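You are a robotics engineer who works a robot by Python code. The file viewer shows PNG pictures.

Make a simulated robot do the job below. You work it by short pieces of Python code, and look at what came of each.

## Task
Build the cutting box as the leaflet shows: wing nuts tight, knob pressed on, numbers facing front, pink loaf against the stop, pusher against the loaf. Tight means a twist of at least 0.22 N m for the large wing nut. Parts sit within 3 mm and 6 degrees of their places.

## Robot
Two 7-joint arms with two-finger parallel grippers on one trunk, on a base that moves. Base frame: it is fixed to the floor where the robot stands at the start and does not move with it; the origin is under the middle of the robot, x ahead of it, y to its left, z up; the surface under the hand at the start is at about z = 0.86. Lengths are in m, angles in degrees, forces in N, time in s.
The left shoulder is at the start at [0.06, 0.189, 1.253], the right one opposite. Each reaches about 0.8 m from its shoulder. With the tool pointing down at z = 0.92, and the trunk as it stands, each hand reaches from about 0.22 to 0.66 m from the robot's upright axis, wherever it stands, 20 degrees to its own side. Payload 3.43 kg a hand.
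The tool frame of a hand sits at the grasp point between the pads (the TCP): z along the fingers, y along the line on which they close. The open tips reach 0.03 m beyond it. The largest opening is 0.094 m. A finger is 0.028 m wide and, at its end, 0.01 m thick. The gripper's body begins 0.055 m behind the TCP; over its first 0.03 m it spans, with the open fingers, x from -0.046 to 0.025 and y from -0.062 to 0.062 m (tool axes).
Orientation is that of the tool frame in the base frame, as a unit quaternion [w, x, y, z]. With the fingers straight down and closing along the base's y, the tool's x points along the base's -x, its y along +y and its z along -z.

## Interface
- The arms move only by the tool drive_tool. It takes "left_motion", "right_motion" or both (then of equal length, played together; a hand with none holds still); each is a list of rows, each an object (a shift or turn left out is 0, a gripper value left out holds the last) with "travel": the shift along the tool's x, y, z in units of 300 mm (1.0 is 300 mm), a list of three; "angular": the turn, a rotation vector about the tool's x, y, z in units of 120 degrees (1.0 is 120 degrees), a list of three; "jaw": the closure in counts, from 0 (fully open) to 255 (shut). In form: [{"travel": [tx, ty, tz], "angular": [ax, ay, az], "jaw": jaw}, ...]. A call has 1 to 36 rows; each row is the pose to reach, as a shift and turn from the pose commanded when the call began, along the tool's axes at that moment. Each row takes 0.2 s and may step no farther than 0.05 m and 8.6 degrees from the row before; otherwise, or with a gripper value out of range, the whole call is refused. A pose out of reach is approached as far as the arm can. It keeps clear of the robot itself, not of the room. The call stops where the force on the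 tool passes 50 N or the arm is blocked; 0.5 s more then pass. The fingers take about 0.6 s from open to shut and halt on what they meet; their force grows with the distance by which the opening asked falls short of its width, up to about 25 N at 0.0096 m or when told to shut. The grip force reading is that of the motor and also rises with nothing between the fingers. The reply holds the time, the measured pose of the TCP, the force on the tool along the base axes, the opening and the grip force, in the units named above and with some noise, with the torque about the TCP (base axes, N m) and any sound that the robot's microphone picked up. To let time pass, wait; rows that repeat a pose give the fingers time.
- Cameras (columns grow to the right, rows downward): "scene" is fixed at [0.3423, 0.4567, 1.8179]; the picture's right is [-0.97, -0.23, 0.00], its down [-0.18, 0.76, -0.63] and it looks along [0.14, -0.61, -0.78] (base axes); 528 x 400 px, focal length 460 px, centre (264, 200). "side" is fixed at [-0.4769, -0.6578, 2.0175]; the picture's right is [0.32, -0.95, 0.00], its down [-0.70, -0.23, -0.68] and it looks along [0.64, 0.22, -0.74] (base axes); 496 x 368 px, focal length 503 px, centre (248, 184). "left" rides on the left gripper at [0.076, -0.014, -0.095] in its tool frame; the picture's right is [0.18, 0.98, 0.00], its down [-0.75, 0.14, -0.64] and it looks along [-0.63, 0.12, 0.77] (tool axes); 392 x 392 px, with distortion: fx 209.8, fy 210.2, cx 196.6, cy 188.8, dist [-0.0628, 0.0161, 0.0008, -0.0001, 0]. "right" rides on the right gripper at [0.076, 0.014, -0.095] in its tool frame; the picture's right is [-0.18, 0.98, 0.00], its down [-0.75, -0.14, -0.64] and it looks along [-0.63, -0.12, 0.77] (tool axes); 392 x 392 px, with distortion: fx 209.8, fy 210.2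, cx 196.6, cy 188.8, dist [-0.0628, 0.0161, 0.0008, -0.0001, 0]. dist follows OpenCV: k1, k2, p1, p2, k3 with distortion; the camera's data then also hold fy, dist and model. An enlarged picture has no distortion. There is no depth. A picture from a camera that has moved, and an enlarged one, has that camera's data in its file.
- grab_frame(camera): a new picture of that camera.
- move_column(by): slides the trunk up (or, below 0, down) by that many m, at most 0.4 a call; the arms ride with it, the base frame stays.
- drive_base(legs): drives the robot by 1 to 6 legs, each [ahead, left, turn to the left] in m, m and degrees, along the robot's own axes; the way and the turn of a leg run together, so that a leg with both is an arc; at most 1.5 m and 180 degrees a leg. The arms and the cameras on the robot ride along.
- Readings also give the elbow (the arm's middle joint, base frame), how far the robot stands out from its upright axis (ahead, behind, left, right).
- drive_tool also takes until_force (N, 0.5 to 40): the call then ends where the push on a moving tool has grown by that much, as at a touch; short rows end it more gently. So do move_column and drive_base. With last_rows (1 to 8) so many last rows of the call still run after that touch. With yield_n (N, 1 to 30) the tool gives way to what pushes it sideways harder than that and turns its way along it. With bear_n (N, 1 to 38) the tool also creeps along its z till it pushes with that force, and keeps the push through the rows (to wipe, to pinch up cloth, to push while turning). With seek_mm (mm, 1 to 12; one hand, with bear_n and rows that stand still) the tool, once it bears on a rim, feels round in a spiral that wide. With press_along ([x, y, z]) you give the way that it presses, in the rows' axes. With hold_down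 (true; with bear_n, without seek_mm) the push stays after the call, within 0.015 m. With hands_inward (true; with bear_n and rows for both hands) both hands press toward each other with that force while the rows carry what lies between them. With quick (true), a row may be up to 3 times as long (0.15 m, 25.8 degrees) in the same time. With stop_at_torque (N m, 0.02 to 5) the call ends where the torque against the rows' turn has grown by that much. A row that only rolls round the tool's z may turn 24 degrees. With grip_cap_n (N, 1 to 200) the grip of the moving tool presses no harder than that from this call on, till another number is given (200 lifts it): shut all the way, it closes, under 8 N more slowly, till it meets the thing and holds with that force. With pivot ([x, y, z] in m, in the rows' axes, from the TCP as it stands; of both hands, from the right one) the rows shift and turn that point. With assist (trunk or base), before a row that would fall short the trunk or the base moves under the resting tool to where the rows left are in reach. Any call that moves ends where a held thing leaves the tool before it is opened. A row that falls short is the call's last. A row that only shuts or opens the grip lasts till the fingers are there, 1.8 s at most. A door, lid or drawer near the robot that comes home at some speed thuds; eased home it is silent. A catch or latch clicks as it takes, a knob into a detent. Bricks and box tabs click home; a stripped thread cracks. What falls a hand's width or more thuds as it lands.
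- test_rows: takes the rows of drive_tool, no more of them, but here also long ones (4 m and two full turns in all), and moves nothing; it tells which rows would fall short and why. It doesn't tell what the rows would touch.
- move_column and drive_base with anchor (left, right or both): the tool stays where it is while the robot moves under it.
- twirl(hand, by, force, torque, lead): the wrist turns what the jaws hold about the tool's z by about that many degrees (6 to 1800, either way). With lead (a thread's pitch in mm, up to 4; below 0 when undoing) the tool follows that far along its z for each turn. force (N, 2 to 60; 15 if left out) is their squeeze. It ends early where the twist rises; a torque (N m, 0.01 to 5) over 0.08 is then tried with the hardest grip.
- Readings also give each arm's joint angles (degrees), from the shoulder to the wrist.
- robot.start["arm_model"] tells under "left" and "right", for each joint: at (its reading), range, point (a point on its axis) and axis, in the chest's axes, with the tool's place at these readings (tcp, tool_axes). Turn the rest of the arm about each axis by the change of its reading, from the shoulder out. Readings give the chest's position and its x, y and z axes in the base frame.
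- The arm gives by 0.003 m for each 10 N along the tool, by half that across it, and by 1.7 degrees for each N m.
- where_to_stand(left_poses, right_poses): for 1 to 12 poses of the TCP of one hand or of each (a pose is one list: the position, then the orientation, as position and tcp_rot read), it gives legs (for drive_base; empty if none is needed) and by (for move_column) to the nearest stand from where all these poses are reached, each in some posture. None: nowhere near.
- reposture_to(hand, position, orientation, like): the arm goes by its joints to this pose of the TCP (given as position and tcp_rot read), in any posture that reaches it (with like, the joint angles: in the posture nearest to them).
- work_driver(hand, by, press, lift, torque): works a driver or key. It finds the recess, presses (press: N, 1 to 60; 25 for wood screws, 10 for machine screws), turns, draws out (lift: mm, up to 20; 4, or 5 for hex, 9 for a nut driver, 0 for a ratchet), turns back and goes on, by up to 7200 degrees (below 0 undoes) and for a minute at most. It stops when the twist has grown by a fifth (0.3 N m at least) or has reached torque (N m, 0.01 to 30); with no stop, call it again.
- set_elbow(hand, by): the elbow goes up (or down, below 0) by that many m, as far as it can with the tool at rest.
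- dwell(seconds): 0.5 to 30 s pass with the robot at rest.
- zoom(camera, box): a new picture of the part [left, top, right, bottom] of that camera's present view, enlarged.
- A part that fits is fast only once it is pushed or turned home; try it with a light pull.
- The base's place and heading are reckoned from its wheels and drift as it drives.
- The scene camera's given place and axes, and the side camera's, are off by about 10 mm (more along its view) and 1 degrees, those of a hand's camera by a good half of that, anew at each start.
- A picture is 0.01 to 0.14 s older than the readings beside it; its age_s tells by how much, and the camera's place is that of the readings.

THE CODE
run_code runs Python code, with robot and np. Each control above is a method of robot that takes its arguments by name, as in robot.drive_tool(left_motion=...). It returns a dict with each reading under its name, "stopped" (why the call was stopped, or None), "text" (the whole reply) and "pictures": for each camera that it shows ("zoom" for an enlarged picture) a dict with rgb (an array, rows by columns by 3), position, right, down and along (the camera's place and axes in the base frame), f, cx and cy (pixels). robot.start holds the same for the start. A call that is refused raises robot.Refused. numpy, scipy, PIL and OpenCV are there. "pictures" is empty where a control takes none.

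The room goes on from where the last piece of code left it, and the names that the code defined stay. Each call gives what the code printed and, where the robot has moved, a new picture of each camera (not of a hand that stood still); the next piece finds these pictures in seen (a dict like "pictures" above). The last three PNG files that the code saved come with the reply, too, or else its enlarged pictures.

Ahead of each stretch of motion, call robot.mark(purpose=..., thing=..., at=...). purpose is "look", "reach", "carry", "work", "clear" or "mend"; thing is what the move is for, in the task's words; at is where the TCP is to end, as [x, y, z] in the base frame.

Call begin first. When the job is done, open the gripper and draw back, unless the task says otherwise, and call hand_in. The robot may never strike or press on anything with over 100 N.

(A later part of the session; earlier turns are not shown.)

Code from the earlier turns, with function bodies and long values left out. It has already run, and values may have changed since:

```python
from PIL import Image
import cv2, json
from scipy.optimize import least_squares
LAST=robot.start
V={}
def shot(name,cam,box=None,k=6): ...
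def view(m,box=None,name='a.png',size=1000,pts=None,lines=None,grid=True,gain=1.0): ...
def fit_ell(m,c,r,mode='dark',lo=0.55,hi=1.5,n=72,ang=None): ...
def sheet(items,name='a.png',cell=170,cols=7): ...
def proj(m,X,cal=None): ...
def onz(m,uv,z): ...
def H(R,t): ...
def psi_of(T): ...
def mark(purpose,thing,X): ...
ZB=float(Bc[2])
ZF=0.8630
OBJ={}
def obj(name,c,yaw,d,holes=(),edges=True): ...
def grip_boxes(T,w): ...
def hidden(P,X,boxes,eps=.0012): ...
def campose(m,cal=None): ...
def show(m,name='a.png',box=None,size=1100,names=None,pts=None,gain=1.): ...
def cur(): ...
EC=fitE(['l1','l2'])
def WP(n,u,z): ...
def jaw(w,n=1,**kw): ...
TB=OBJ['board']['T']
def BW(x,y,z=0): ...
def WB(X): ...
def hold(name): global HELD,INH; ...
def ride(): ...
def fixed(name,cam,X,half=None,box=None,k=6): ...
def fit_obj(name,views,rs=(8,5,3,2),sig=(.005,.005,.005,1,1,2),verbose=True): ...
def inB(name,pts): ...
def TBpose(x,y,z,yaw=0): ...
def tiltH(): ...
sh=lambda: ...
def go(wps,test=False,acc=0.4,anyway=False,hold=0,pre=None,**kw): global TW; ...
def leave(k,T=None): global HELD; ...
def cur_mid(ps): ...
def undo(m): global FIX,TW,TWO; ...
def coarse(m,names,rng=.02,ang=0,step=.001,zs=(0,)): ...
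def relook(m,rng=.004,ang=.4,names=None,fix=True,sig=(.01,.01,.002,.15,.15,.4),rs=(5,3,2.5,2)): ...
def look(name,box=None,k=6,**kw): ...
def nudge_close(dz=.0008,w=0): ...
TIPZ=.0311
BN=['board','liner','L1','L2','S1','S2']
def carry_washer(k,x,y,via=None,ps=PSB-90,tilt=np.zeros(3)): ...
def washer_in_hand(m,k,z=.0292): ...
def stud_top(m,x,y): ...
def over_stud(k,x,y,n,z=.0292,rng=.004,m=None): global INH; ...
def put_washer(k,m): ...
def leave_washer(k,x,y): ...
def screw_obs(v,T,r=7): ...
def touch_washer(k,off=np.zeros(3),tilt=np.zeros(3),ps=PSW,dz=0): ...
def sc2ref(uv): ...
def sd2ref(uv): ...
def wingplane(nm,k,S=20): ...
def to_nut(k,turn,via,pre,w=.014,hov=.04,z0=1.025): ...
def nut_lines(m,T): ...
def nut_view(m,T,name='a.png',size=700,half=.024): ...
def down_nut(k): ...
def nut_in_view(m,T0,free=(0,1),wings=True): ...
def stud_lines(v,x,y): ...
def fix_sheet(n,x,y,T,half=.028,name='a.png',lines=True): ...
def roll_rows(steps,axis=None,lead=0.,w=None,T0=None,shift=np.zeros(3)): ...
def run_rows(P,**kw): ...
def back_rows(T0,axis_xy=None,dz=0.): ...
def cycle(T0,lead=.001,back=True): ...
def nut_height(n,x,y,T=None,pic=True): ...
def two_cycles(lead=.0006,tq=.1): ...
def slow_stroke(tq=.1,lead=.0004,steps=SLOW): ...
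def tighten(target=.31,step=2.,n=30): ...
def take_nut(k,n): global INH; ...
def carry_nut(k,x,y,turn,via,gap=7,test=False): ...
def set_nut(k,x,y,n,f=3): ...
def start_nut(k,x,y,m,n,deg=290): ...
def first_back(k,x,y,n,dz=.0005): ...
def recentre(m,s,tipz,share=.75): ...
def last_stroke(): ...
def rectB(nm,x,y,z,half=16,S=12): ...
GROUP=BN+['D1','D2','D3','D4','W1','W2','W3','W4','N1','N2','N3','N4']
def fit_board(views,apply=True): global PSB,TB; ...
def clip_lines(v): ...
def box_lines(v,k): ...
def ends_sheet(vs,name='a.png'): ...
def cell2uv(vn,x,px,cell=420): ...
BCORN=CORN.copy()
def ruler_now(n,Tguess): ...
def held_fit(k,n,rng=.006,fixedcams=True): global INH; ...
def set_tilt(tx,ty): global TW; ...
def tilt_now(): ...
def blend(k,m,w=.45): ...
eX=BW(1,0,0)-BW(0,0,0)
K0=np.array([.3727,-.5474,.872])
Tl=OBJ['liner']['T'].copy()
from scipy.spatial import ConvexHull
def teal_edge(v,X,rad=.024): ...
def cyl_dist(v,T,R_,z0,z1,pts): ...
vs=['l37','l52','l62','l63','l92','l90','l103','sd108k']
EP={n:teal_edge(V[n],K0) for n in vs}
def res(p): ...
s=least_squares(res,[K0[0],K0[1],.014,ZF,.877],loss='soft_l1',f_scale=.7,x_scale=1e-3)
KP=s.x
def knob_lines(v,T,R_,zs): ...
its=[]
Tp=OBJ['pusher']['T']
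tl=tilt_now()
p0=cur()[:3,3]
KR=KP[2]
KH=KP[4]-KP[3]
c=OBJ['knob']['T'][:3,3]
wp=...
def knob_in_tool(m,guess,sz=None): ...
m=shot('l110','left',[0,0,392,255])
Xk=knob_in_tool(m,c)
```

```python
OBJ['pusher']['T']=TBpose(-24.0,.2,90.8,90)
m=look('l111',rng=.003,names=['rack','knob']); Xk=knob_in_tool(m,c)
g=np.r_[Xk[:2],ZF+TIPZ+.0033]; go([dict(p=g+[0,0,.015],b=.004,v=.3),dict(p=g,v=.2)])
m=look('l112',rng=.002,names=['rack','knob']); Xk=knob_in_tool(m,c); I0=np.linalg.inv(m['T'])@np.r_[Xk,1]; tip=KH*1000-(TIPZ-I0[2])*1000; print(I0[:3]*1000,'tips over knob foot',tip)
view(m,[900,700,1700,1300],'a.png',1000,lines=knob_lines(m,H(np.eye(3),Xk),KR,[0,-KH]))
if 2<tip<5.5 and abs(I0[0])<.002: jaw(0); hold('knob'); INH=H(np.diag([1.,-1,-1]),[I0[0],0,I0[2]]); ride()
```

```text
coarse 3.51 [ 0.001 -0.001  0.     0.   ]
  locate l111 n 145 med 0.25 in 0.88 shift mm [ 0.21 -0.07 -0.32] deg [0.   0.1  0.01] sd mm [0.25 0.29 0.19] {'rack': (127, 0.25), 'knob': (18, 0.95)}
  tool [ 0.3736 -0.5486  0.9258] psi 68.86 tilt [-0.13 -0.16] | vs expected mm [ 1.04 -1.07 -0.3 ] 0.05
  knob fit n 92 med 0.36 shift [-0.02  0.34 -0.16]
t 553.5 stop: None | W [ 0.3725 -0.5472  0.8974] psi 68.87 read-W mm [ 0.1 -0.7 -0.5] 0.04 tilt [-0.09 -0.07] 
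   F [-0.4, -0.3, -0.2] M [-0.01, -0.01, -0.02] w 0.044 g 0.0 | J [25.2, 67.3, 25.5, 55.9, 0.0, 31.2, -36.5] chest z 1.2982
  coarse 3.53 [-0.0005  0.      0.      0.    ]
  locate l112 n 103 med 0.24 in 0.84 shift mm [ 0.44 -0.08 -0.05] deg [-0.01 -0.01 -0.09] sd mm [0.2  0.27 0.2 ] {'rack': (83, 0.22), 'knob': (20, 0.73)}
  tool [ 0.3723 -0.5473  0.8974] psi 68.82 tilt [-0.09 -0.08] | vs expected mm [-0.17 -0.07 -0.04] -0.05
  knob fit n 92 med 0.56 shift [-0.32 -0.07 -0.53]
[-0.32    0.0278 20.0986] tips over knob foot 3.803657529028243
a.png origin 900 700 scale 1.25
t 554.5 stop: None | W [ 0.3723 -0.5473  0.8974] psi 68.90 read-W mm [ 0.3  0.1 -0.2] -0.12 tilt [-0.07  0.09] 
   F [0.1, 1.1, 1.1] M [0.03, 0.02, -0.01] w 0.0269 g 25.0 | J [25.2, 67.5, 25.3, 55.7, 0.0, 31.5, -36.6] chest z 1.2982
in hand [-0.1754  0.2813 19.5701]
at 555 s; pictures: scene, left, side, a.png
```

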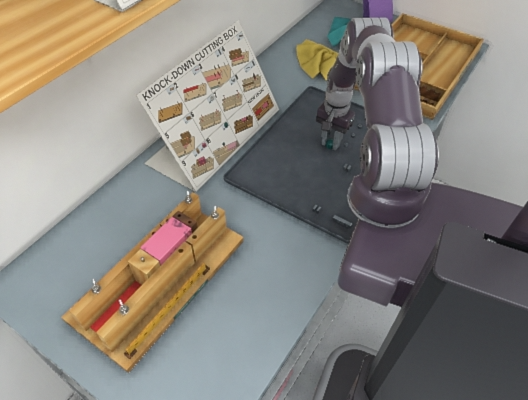

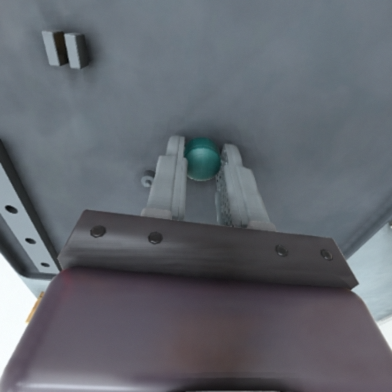

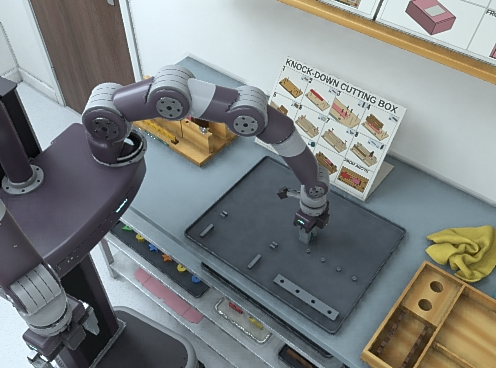

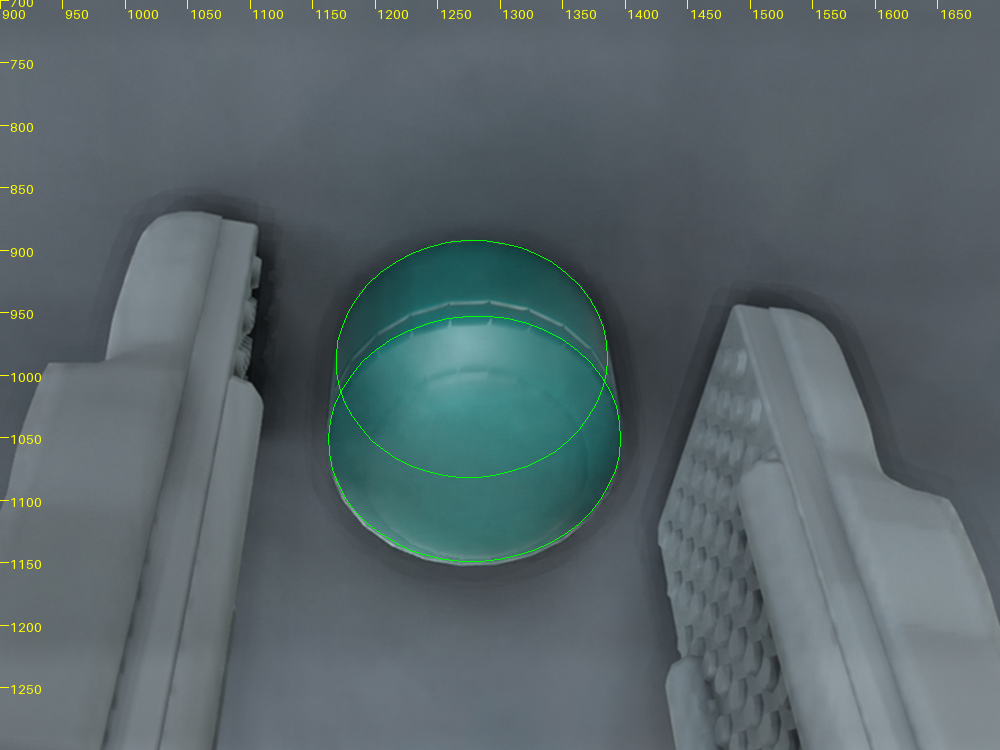

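```python
INH=H(np.diag([1.,-1,-1]),[-.00025,0,.0198]); ride()
v=fixed('sc113','scene',BW(-24,0,97))
e,q=fit_ell(V['l108'],proj('l108',BW(-24,.4,102.8)),.0029*V['l108']['f']/((BW(-24,.4,102.8)-campose('l108')[0])@campose('l108')[1][:,2]),'any',lo=.8,hi=1.15); print(e,q)
for z in(102,103,104): print(z,WB(onz('l108',e[None,:2],ZB+z/1000)[0]))
p0=cur()[:3,3]; t=BW(-24,.2,103+9+14.8+19.8); mark('carry','green knob',BW(-24,.2,91+14.8+19.8))
go([dict(p=p0+[0,0,.02],v=.4,b=.005),dict(p=np.r_[p0[:2],1.03],b=.06),dict(p=WP(.60,-.04,1.06),b=.12),dict(p=t+[0,0,.03],b=.02),dict(p=t,v=.5)])
m=look('l114',names=BN+['ruler'],rng=.005); show(m,'a.png',size=1100)
def knob_sheet(n,Tk,pin,name='b.png'):
    its=[]
    for cam,pre in(('scene','sc'),('side','sd')):
        X=BW(-24,0,105); v=fixed(f'{pre}{n}',cam,X); c_=proj(v,X); P,R=campose(v); h=.034*v['f']/((X-P)@R[:,2])
        its+=[(v,cam,c_,h,[]),(v,cam,c_,h,knob_lines(v,Tk,KR,[0,-KH])+knob_lines(v,H(np.eye(3),pin),.0029,[0])+knob_lines(v,H(np.eye(3),pin),.004,[-.0012,-.012]))]
    sheet(its,name,cell=520,cols=2)
PIN=BW(-24,.2,103); print('knob rim',WB(OBJ['knob']['T'][:3,3])); knob_sheet(114,OBJ['knob']['T'],PIN)
```

```text
[1282.5131 1121.9534   29.2354   19.6676   -0.0211] 0.4705107544320341
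102 [-22.8849   0.9274 102.    ]
103 [-23.6091   0.7627 103.    ]
104 [-24.3332   0.5981 104.    ]
t 559.8 stop: None | W [0.7079 0.0199 1.0283] psi 68.90 read-W mm [ 1.  -0.1  0.6] -0.12 tilt [-0.07  0.09] 
   F [1.2, 0.1, 0.0] M [0.01, -0.01, -0.05] w 0.0269 g 24.6 | J [113.2, 46.1, 25.9, 69.2, -0.2, 38.7, -124.3] chest z 1.2992
  coarse 3.65 [-0.     -0.0005  0.      0.    ]
  locate l114 n 310 med 0.26 in 0.80 shift mm [0.27 0.06 0.53] deg [-0.01  0.06  0.  ] sd mm [0.13 0.24 0.11] {'board': (57, 0.23), 'liner': (30, 0.75), 'L1': (54, 0.39), 'L2': (70, 0.24), 'ruler': (99, 1.27)}
  tool [0.7081 0.0194 1.0288] psi 68.78 tilt [-0.13  0.09] | vs expected mm [ 0.17 -0.45  0.55] -0.11
a.png origin 0 0 scale 0.4409
knob rim [-23.4017   0.4653 127.3496]
at 560 s; pictures: scene, left, side, a.png, b.png
```

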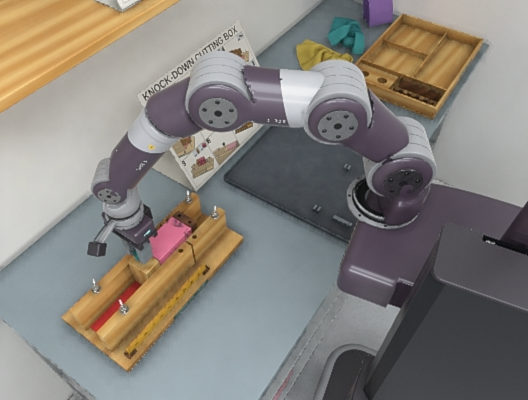

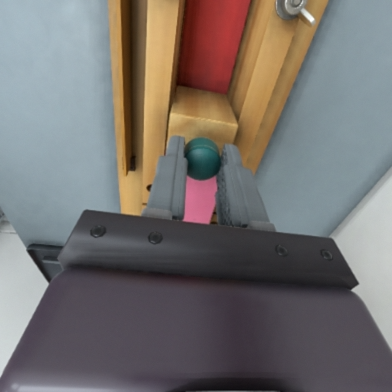

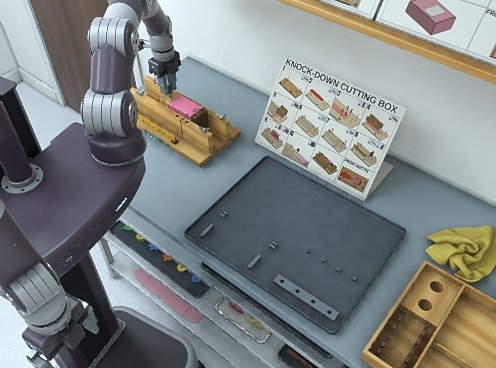

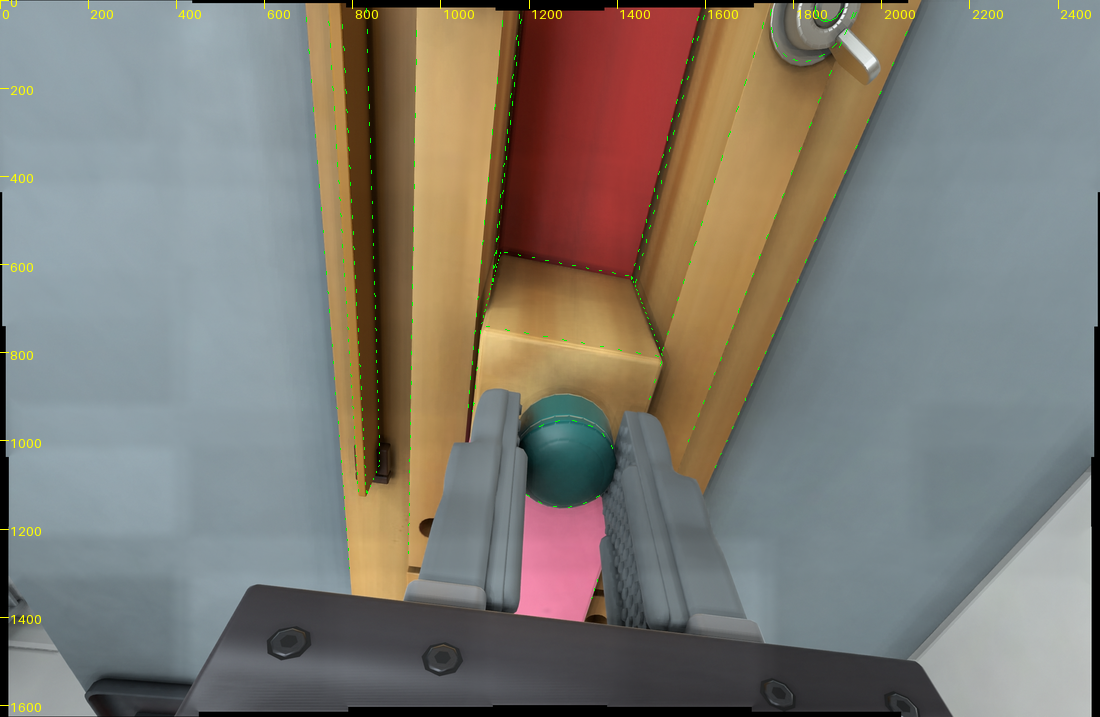

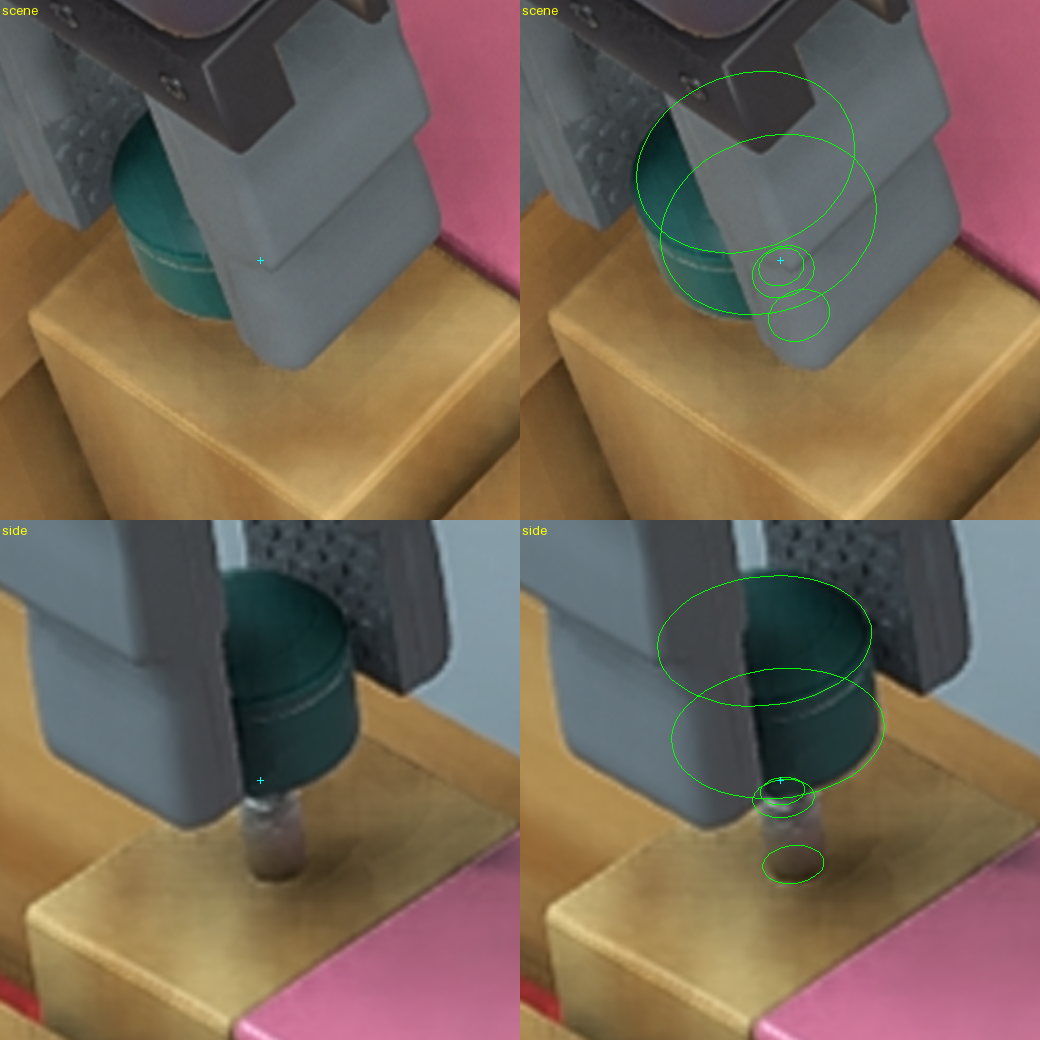

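```python
p0=cur()[:3,3]; zb=WB(OBJ['knob']['T'][:3,3])[2]-14.8; p=p0+.5*eX; mark('work','green knob',p0-[0,0,(zb-91)/1000])
r=go([dict(p=p-[0,0,(zb-105)/1000],b=.001,v=.1),dict(p=p-[0,0,(zb-88)/1000],v=.04)],until_force=8)
m=look('l115',names=BN+['ruler','pusher'],rng=.002); print('knob foot',WB(OBJ['knob']['T'][:3,3])-[0,0,14.8]); PIN=BW(-23.7,.4,103); knob_sheet(115,OBJ['knob']['T'],PIN); view(m,[900,600,1700,1300],'a.png',900,lines=knob_lines(m,OBJ['knob']['T'],KR,[0,-KH]))
```

```text
t 562.3 stop: None | W [0.7079 0.019  1.0043] psi 68.87 read-W mm [-0.6  1.4  3.6] 0.04 tilt [ 0.16 -0.03] 
   F [0.8, 0.7, 6.8] M [-0.01, -0.02, 0.0] w 0.0269 g 25.3 | J [113.1, 49.0, 26.5, 67.7, -0.1, 36.7, -124.3] chest z 1.2989
    ['heard: snap']
  coarse 3.49 [0.    0.001 0.003 0.   ]
  locate l115 n 352 med 0.48 in 0.75 shift mm [0.85 0.11 0.37] deg [ 0.02  0.24 -0.1 ] sd mm [0.1  0.19 0.09] {'board': (53, 0.2), 'liner': (29, 0.75), 'L1': (54, 0.57), 'L2': (66, 0.03), 'ruler': (99, 1.53), 'pusher': (51, 0.72)}
  tool [0.7082 0.0201 1.0077] psi 68.81 tilt [-0.08 -0.01] | vs expected mm [0.28 1.17 3.39] -0.06
knob foot [-24.0672   0.3333  91.3941]
a.png origin 900 600 scale 1.125
at 562 s; pictures: scene, left, side, b.png, a.png
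```

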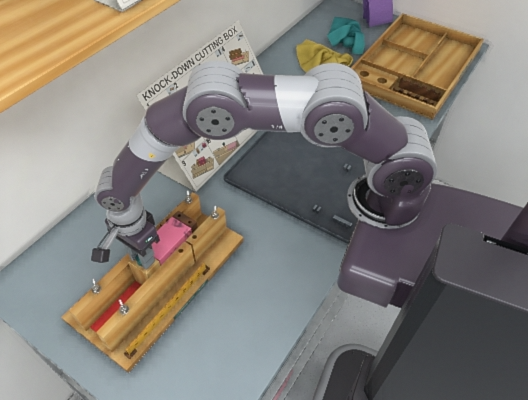

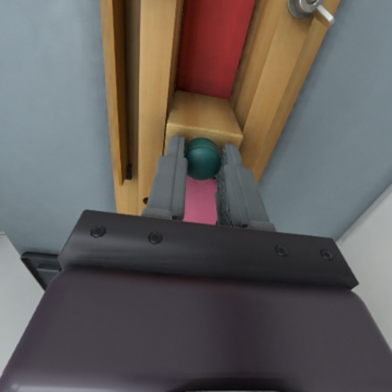

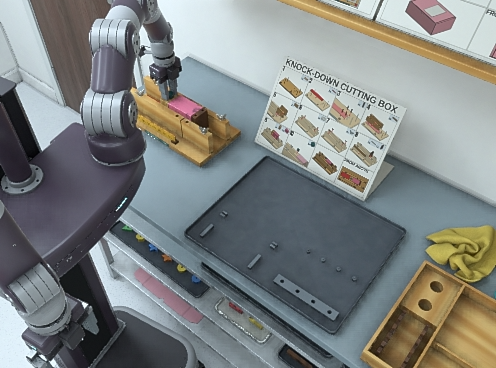

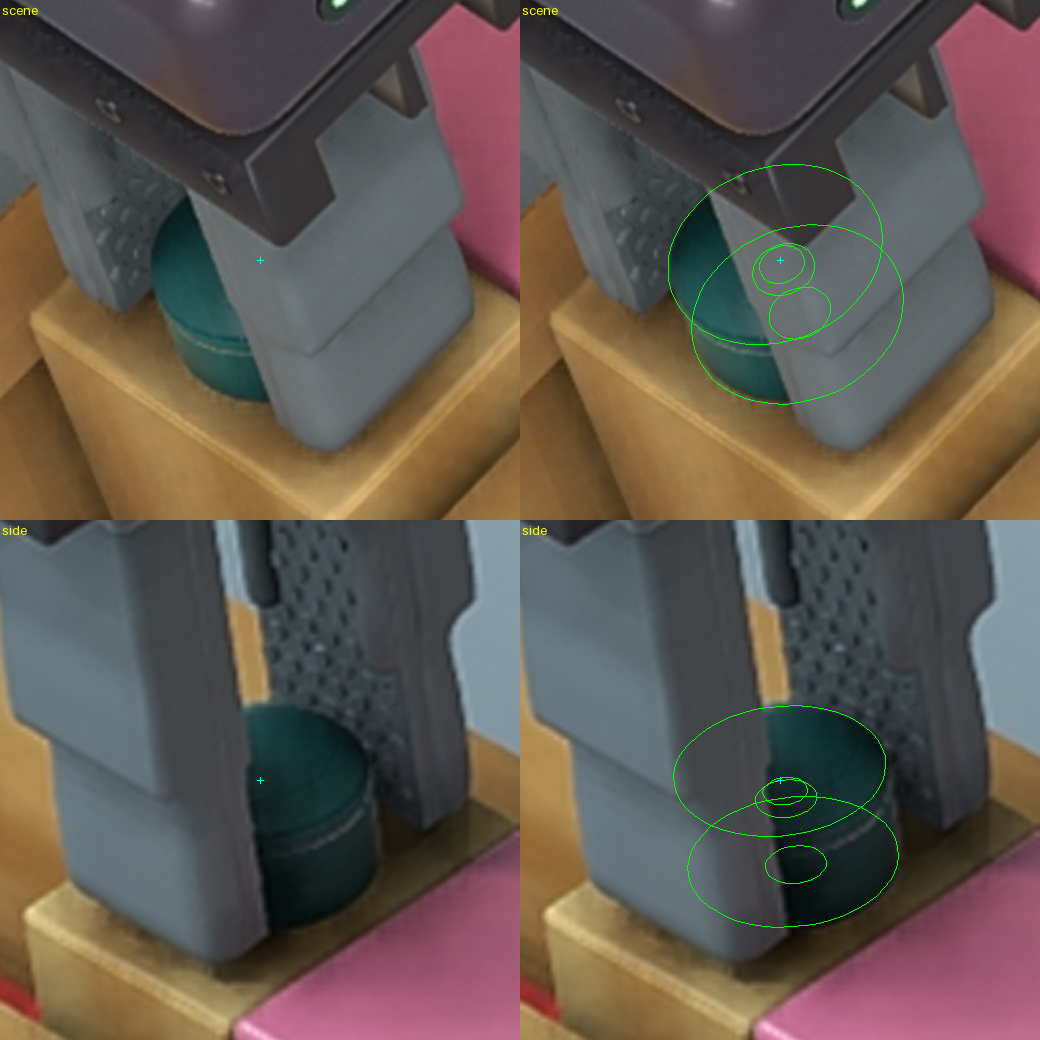

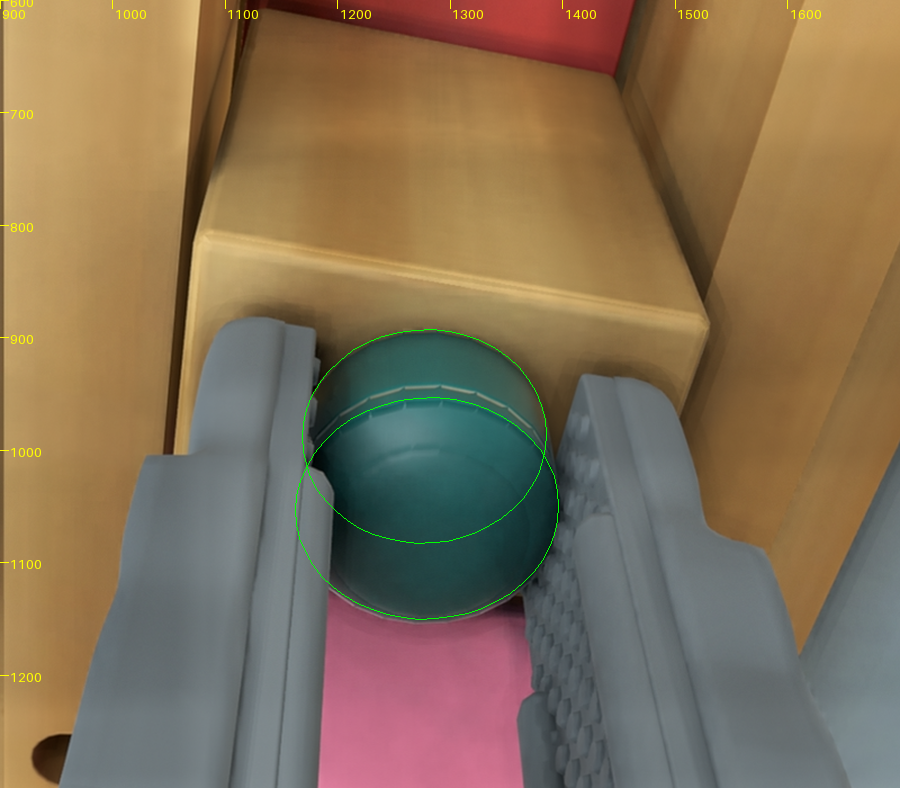

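```python
p0=cur()[:3,3]; mark('work','green knob',p0+[0,0,.0025])
r=go([dict(p=p0+[0,0,.0058],v=.05)],hold=3); print([l for l in r['text'].split('\n') if 'mean' in l])
m=look('l116',names=BN,rng=.002); print('knob foot',WB(OBJ['knob']['T'][:3,3])-[0,0,14.8]); knob_sheet(116,OBJ['knob']['T'],PIN); view(m,[900,600,1700,1300],'a.png',900,lines=knob_lines(m,OBJ['knob']['T'],KR,[0,-KH]))
```

```text
t 563.6 stop: None | W [0.7082 0.0201 1.0135] psi 68.86 read-W mm [-0.5 -0.9 -4.6] -0.02 tilt [-0.07  0.09] 
   F [0.0, -0.1, -1.8] M [0.0, 0.01, 0.01] w 0.0269 g 24.9 | J [113.2, 48.5, 26.5, 68.1, -0.2, 37.0, -124.3] chest z 1.2997
['left_mean force: [-0.15, 0.33, -1.08]', 'right_mean force: [0.11, -0.48, -0.09]']
  coarse 3.66 [-0.0005  0.     -0.004   0.    ]
  locate l116 n 205 med 0.25 in 0.91 shift mm [0.35 0.26 0.32] deg [-0.04  0.1  -0.05] sd mm [0.11 0.2  0.1 ] {'board': (55, 0.24), 'liner': (28, 0.76), 'L1': (54, 0.48), 'L2': (68, 0.13)}
  tool [0.7078 0.0203 1.0098] psi 68.78 tilt [-0.17  0.05] | vs expected mm [-0.41  0.19 -3.61] -0.08
knob foot [-24.1107  -0.1506  93.5882]
a.png origin 900 600 scale 1.125
at 564 s; pictures: scene, side, b.png, a.png
```

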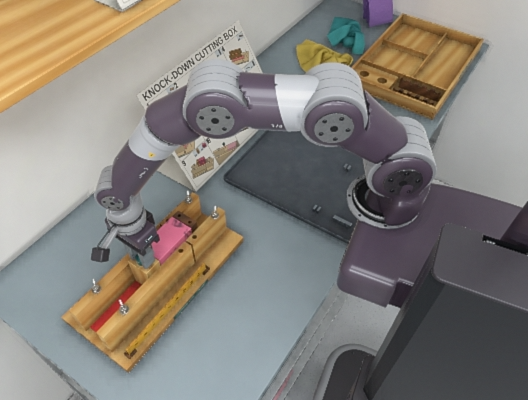

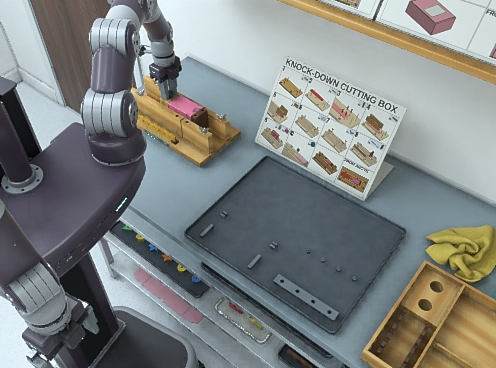

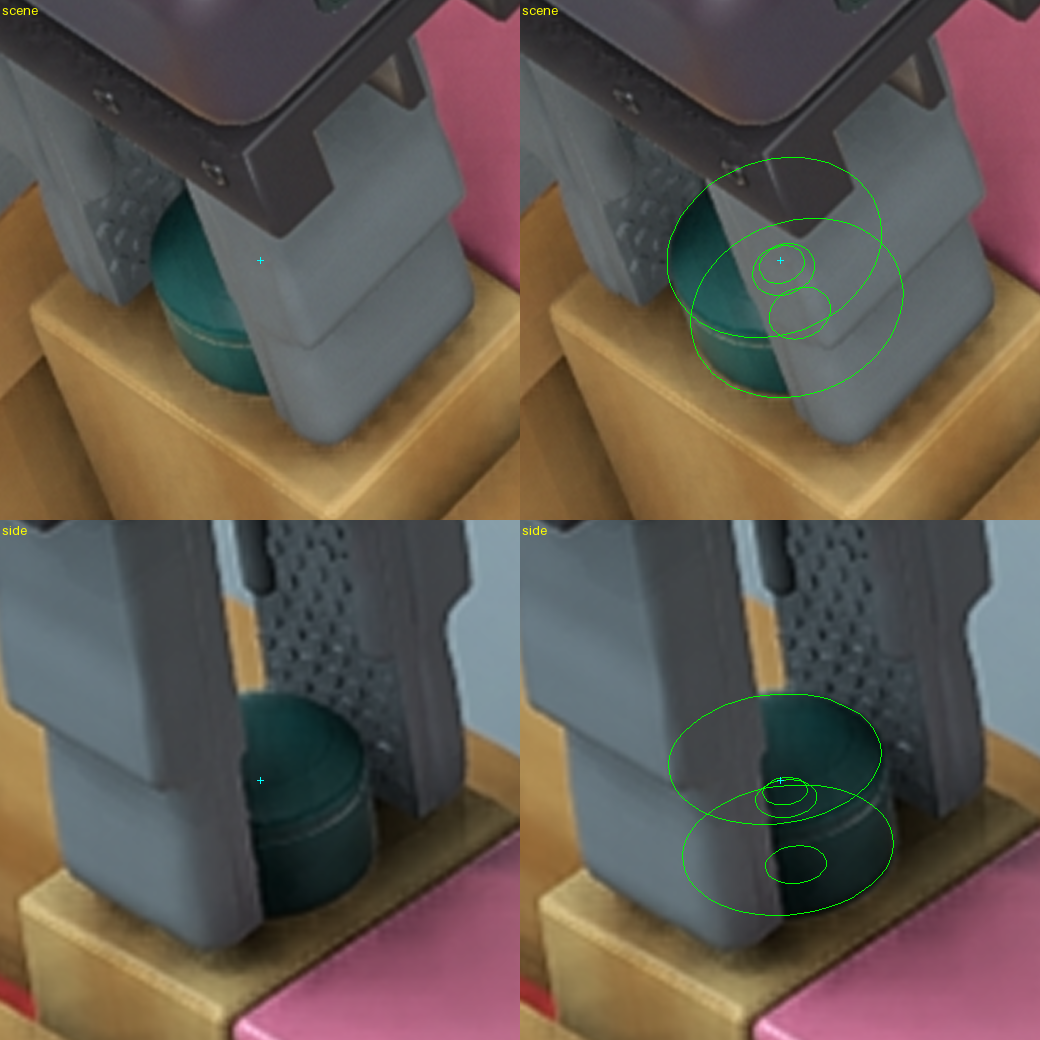

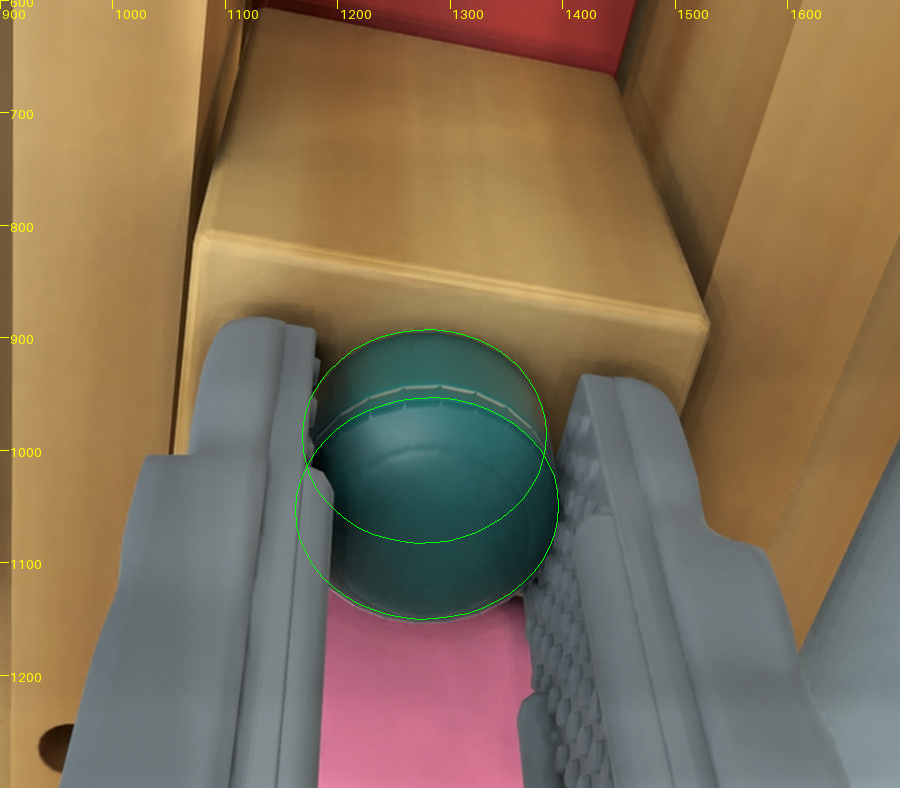

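```python
p0=cur()[:3,3]; eY=BW(0,1,0)-BW(0,0,0); p=p0+.7*eX+.3*eY; mark('work','pusher',p-[0,0,.0022])
r=go([dict(p=p-[0,0,.0008],b=.0003,v=.02),dict(p=p-[0,0,.005],v=.03)],until_force=3.5)
m=look('l117',names=BN,rng=.002); print('knob foot',WB(OBJ['knob']['T'][:3,3])-[0,0,14.8]); knob_sheet(117,OBJ['knob']['T'],PIN)
```

```text
t 565.1 stop: None | W [0.7078 0.0197 1.0091] psi 68.86 read-W mm [1.4 0.2 0. ] -0.02 tilt [-0.13  0.19] 
   F [0.5, 1.6, 0.6] M [0.03, -0.03, 0.05] w 0.0269 g 25.2 | J [113.0, 49.0, 26.4, 67.7, -0.4, 36.9, -123.9] chest z 1.2997
    ["stopped in row 5 (left hand): the force on the tool changed by as much as was asked; the commanded pose now lies on the row's line, as far along as the tool got"]
  coarse 3.62 [ 0.001  0.    -0.002  0.   ]
  locate l117 n 204 med 0.25 in 0.98 shift mm [ 0.13 -0.12  0.55] deg [-0.02  0.05 -0.02] sd mm [0.11 0.2  0.1 ] {'board': (54, 0.21), 'liner': (29, 0.75), 'L1': (54, 0.53), 'L2': (67, 0.01)}
  tool [0.7088 0.0196 1.0077] psi 68.81 tilt [-0.18  0.17] | vs expected mm [ 1.01 -0.14 -1.42] -0.04
knob foot [-23.852    1.0481  91.4627]
at 565 s; pictures: scene, side, b.png
```

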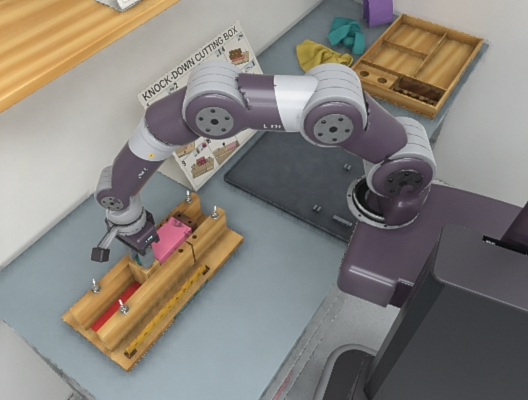

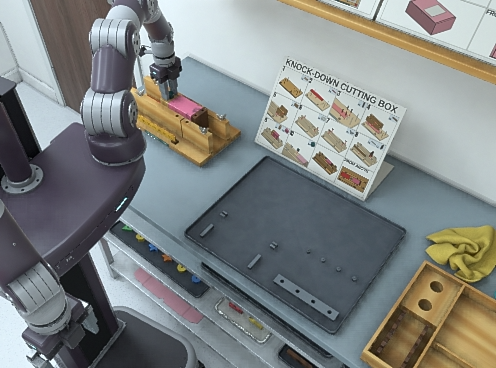

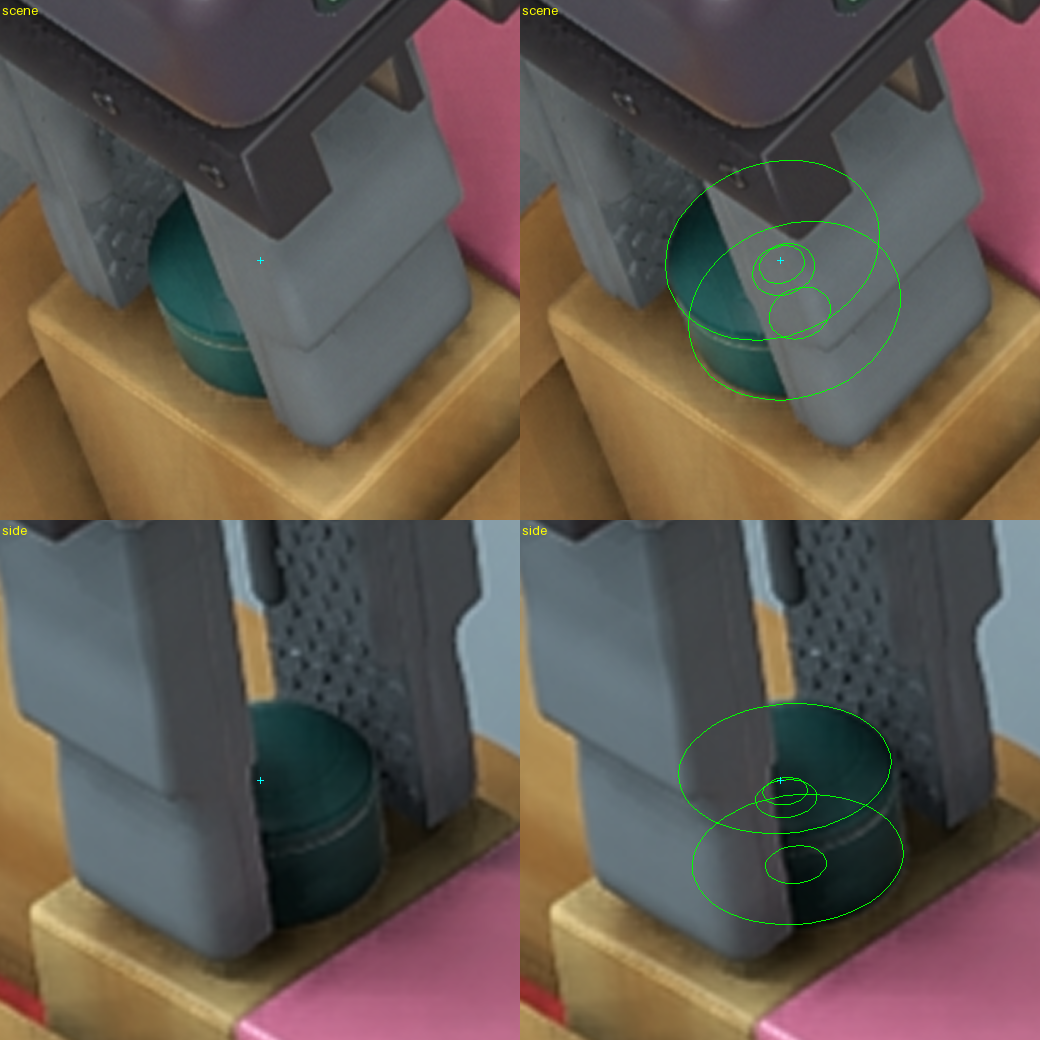

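```python
leave('knob'); p0=cur()[:3,3]; tl=tilt_now(); pe=WP(.56,-.09,1.11); mark('clear','green knob',pe)
go([dict(p=p0+[0,0,.025],w=.046,v=.4,b=.005,tilt=tl),dict(p=np.r_[p0[:2],1.09],w=.046,v=.8,b=.04),dict(p=pe,w=.094,psi=95)],pre=[.046])
fixed('sc118','scene',BCORN+[0,0,.005],half=8); fixed('sd118','side',BCORN+[0,0,.005],half=8)
fit_board(['sc118','sd118'])
view('sc118',None,'a.png',1300,grid=False); view('sd118',None,'b.png',1200,grid=False)
nom={'L1':(-58.5,40.5),'L2':(-58.5,-40.5),'S1':(136,40.5),'S2':(136,-40.5),'ruler':(-50,-82),'stop':(111,0),'loaf':(48.5,0),'pusher':(-24,0),'liner':(-45,0)}
for k in nom:
    fit_obj(k,['sc118','sd118'],rs=(4,3,2),sig=(.002,.002,.002,1,1,1),verbose=False); T=np.linalg.inv(TB)@OBJ[k]['T']
    print(k,(T[:3,3]*1000).round(1),'nominal',nom[k],'yaw %.2f'%psi_of(T),'lean %.2f'%np.degrees(np.arccos(T[2,2])))
```

```text
t 569.3 stop: None | W [ 0.4954 -0.2761  1.11  ] psi 95.00 read-W mm [-2.9  0.7 -1.7] 0.06 tilt [0. 0.] 
   F [-0.2, 0.0, 0.6] M [-0.02, -0.02, 0.03] w 0.0936 g 0.1 | J [62.5, 7.7, 37.5, 108.7, 0.1, 26.0, -47.6] chest z 1.2999
  board moved mm [-0.0402 -0.011   0.    ] deg -0.003 n 1472 med 0.24
a.png origin 0 0 scale 1.0133
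b.png origin 0 0 scale 1.3746
L1 [-58.9  41.2  74.8] nominal (-58.5, 40.5) yaw 0.27 lean 0.23
L2 [-58.9 -39.8  74.8] nominal (-58.5, -40.5) yaw 0.01 lean 0.07
S1 [136.5  41.   74.6] nominal (136, 40.5) yaw -0.04 lean 0.22
S2 [136.3 -40.7  75. ] nominal (136, -40.5) yaw -0.19 lean 0.21
ruler [-50.6 -82.   28.7] nominal (-50, -82) yaw 0.27 lean 0.35
stop [111.6   0.3  95. ] nominal (111, 0) yaw 89.86 lean 0.10
loaf [49.1  1.  91.9] nominal (48.5, 0) yaw 179.93 lean 0.11
pusher [-23.5   0.8  90. ] nominal (-24, 0) yaw 89.82 lean 0.19
liner [-45.7  -0.6   5.8] nominal (-45, 0) yaw -0.10 lean 0.06
at 569 s; pictures: scene, left, side, a.png, b.png
```

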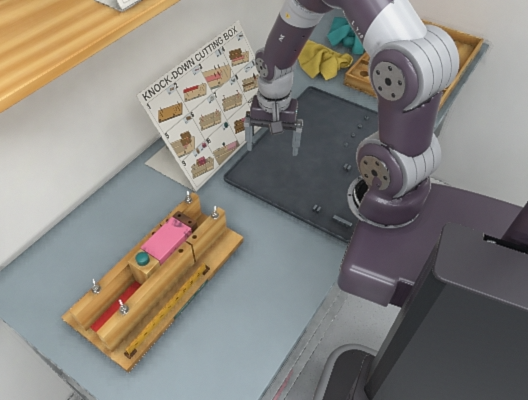

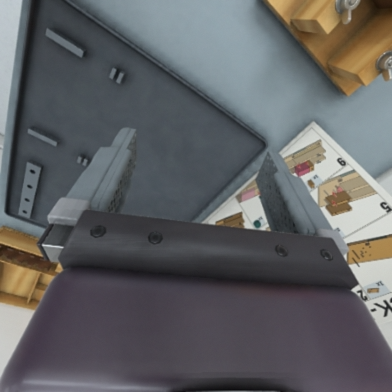

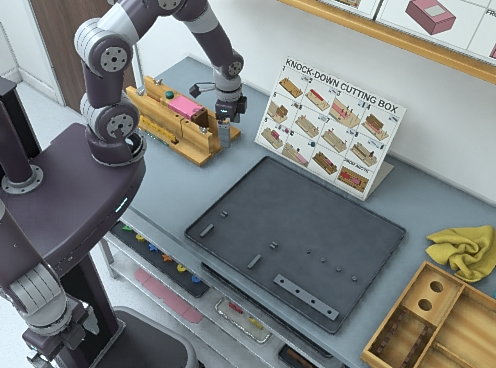

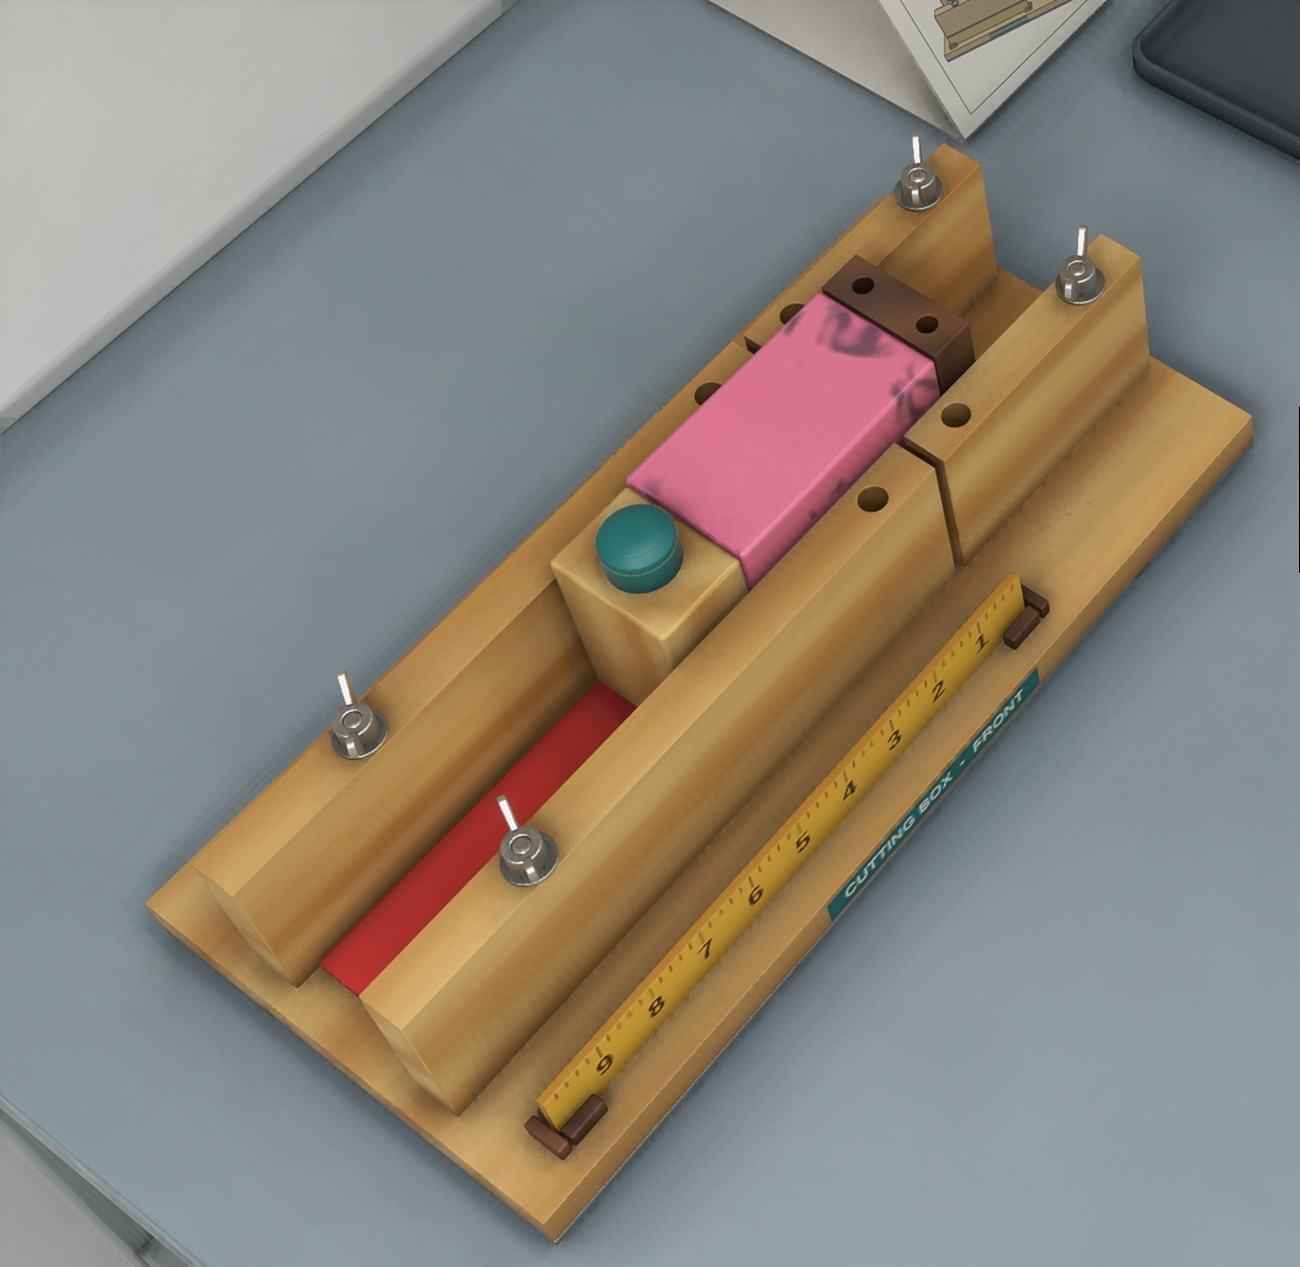

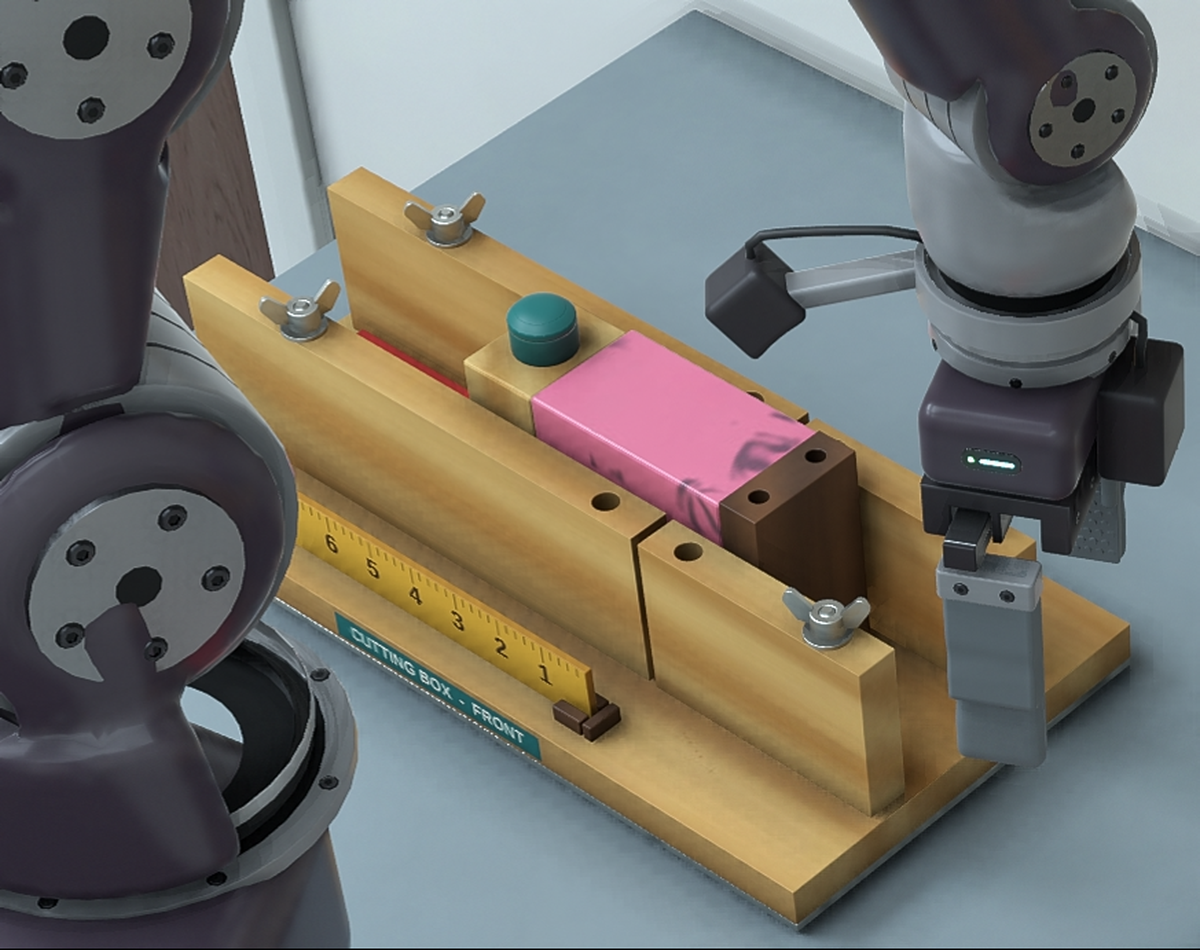

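```python
its=[]
for k in['N4','N1','N2','N3']:
    v=V['sc118']; T=OBJ[k]['T']; P,R=campose(v); h=.024*v['f']/((T[:3,3]-P)@R[:,2]); its.append((v,k,proj(v,T[:3,3]),h,nut_lines(v,T)))
sheet(its,'a.png',cell=320,cols=4)
A=[np.hstack([robot.start['pictures'][c_]['rgb'][:368,:496],robot.grab_frame(camera=c_)['pictures'][c_]['rgb'][:368,:496]]) for c_ in('scene','side')]
Image.fromarray(np.vstack(A)).save('b.png'); print(LAST['left_grip_width'],LAST['right_grip_width'])
```

```text
0.0936 0.0942
at 569 s; pictures: a.png, b.png
```

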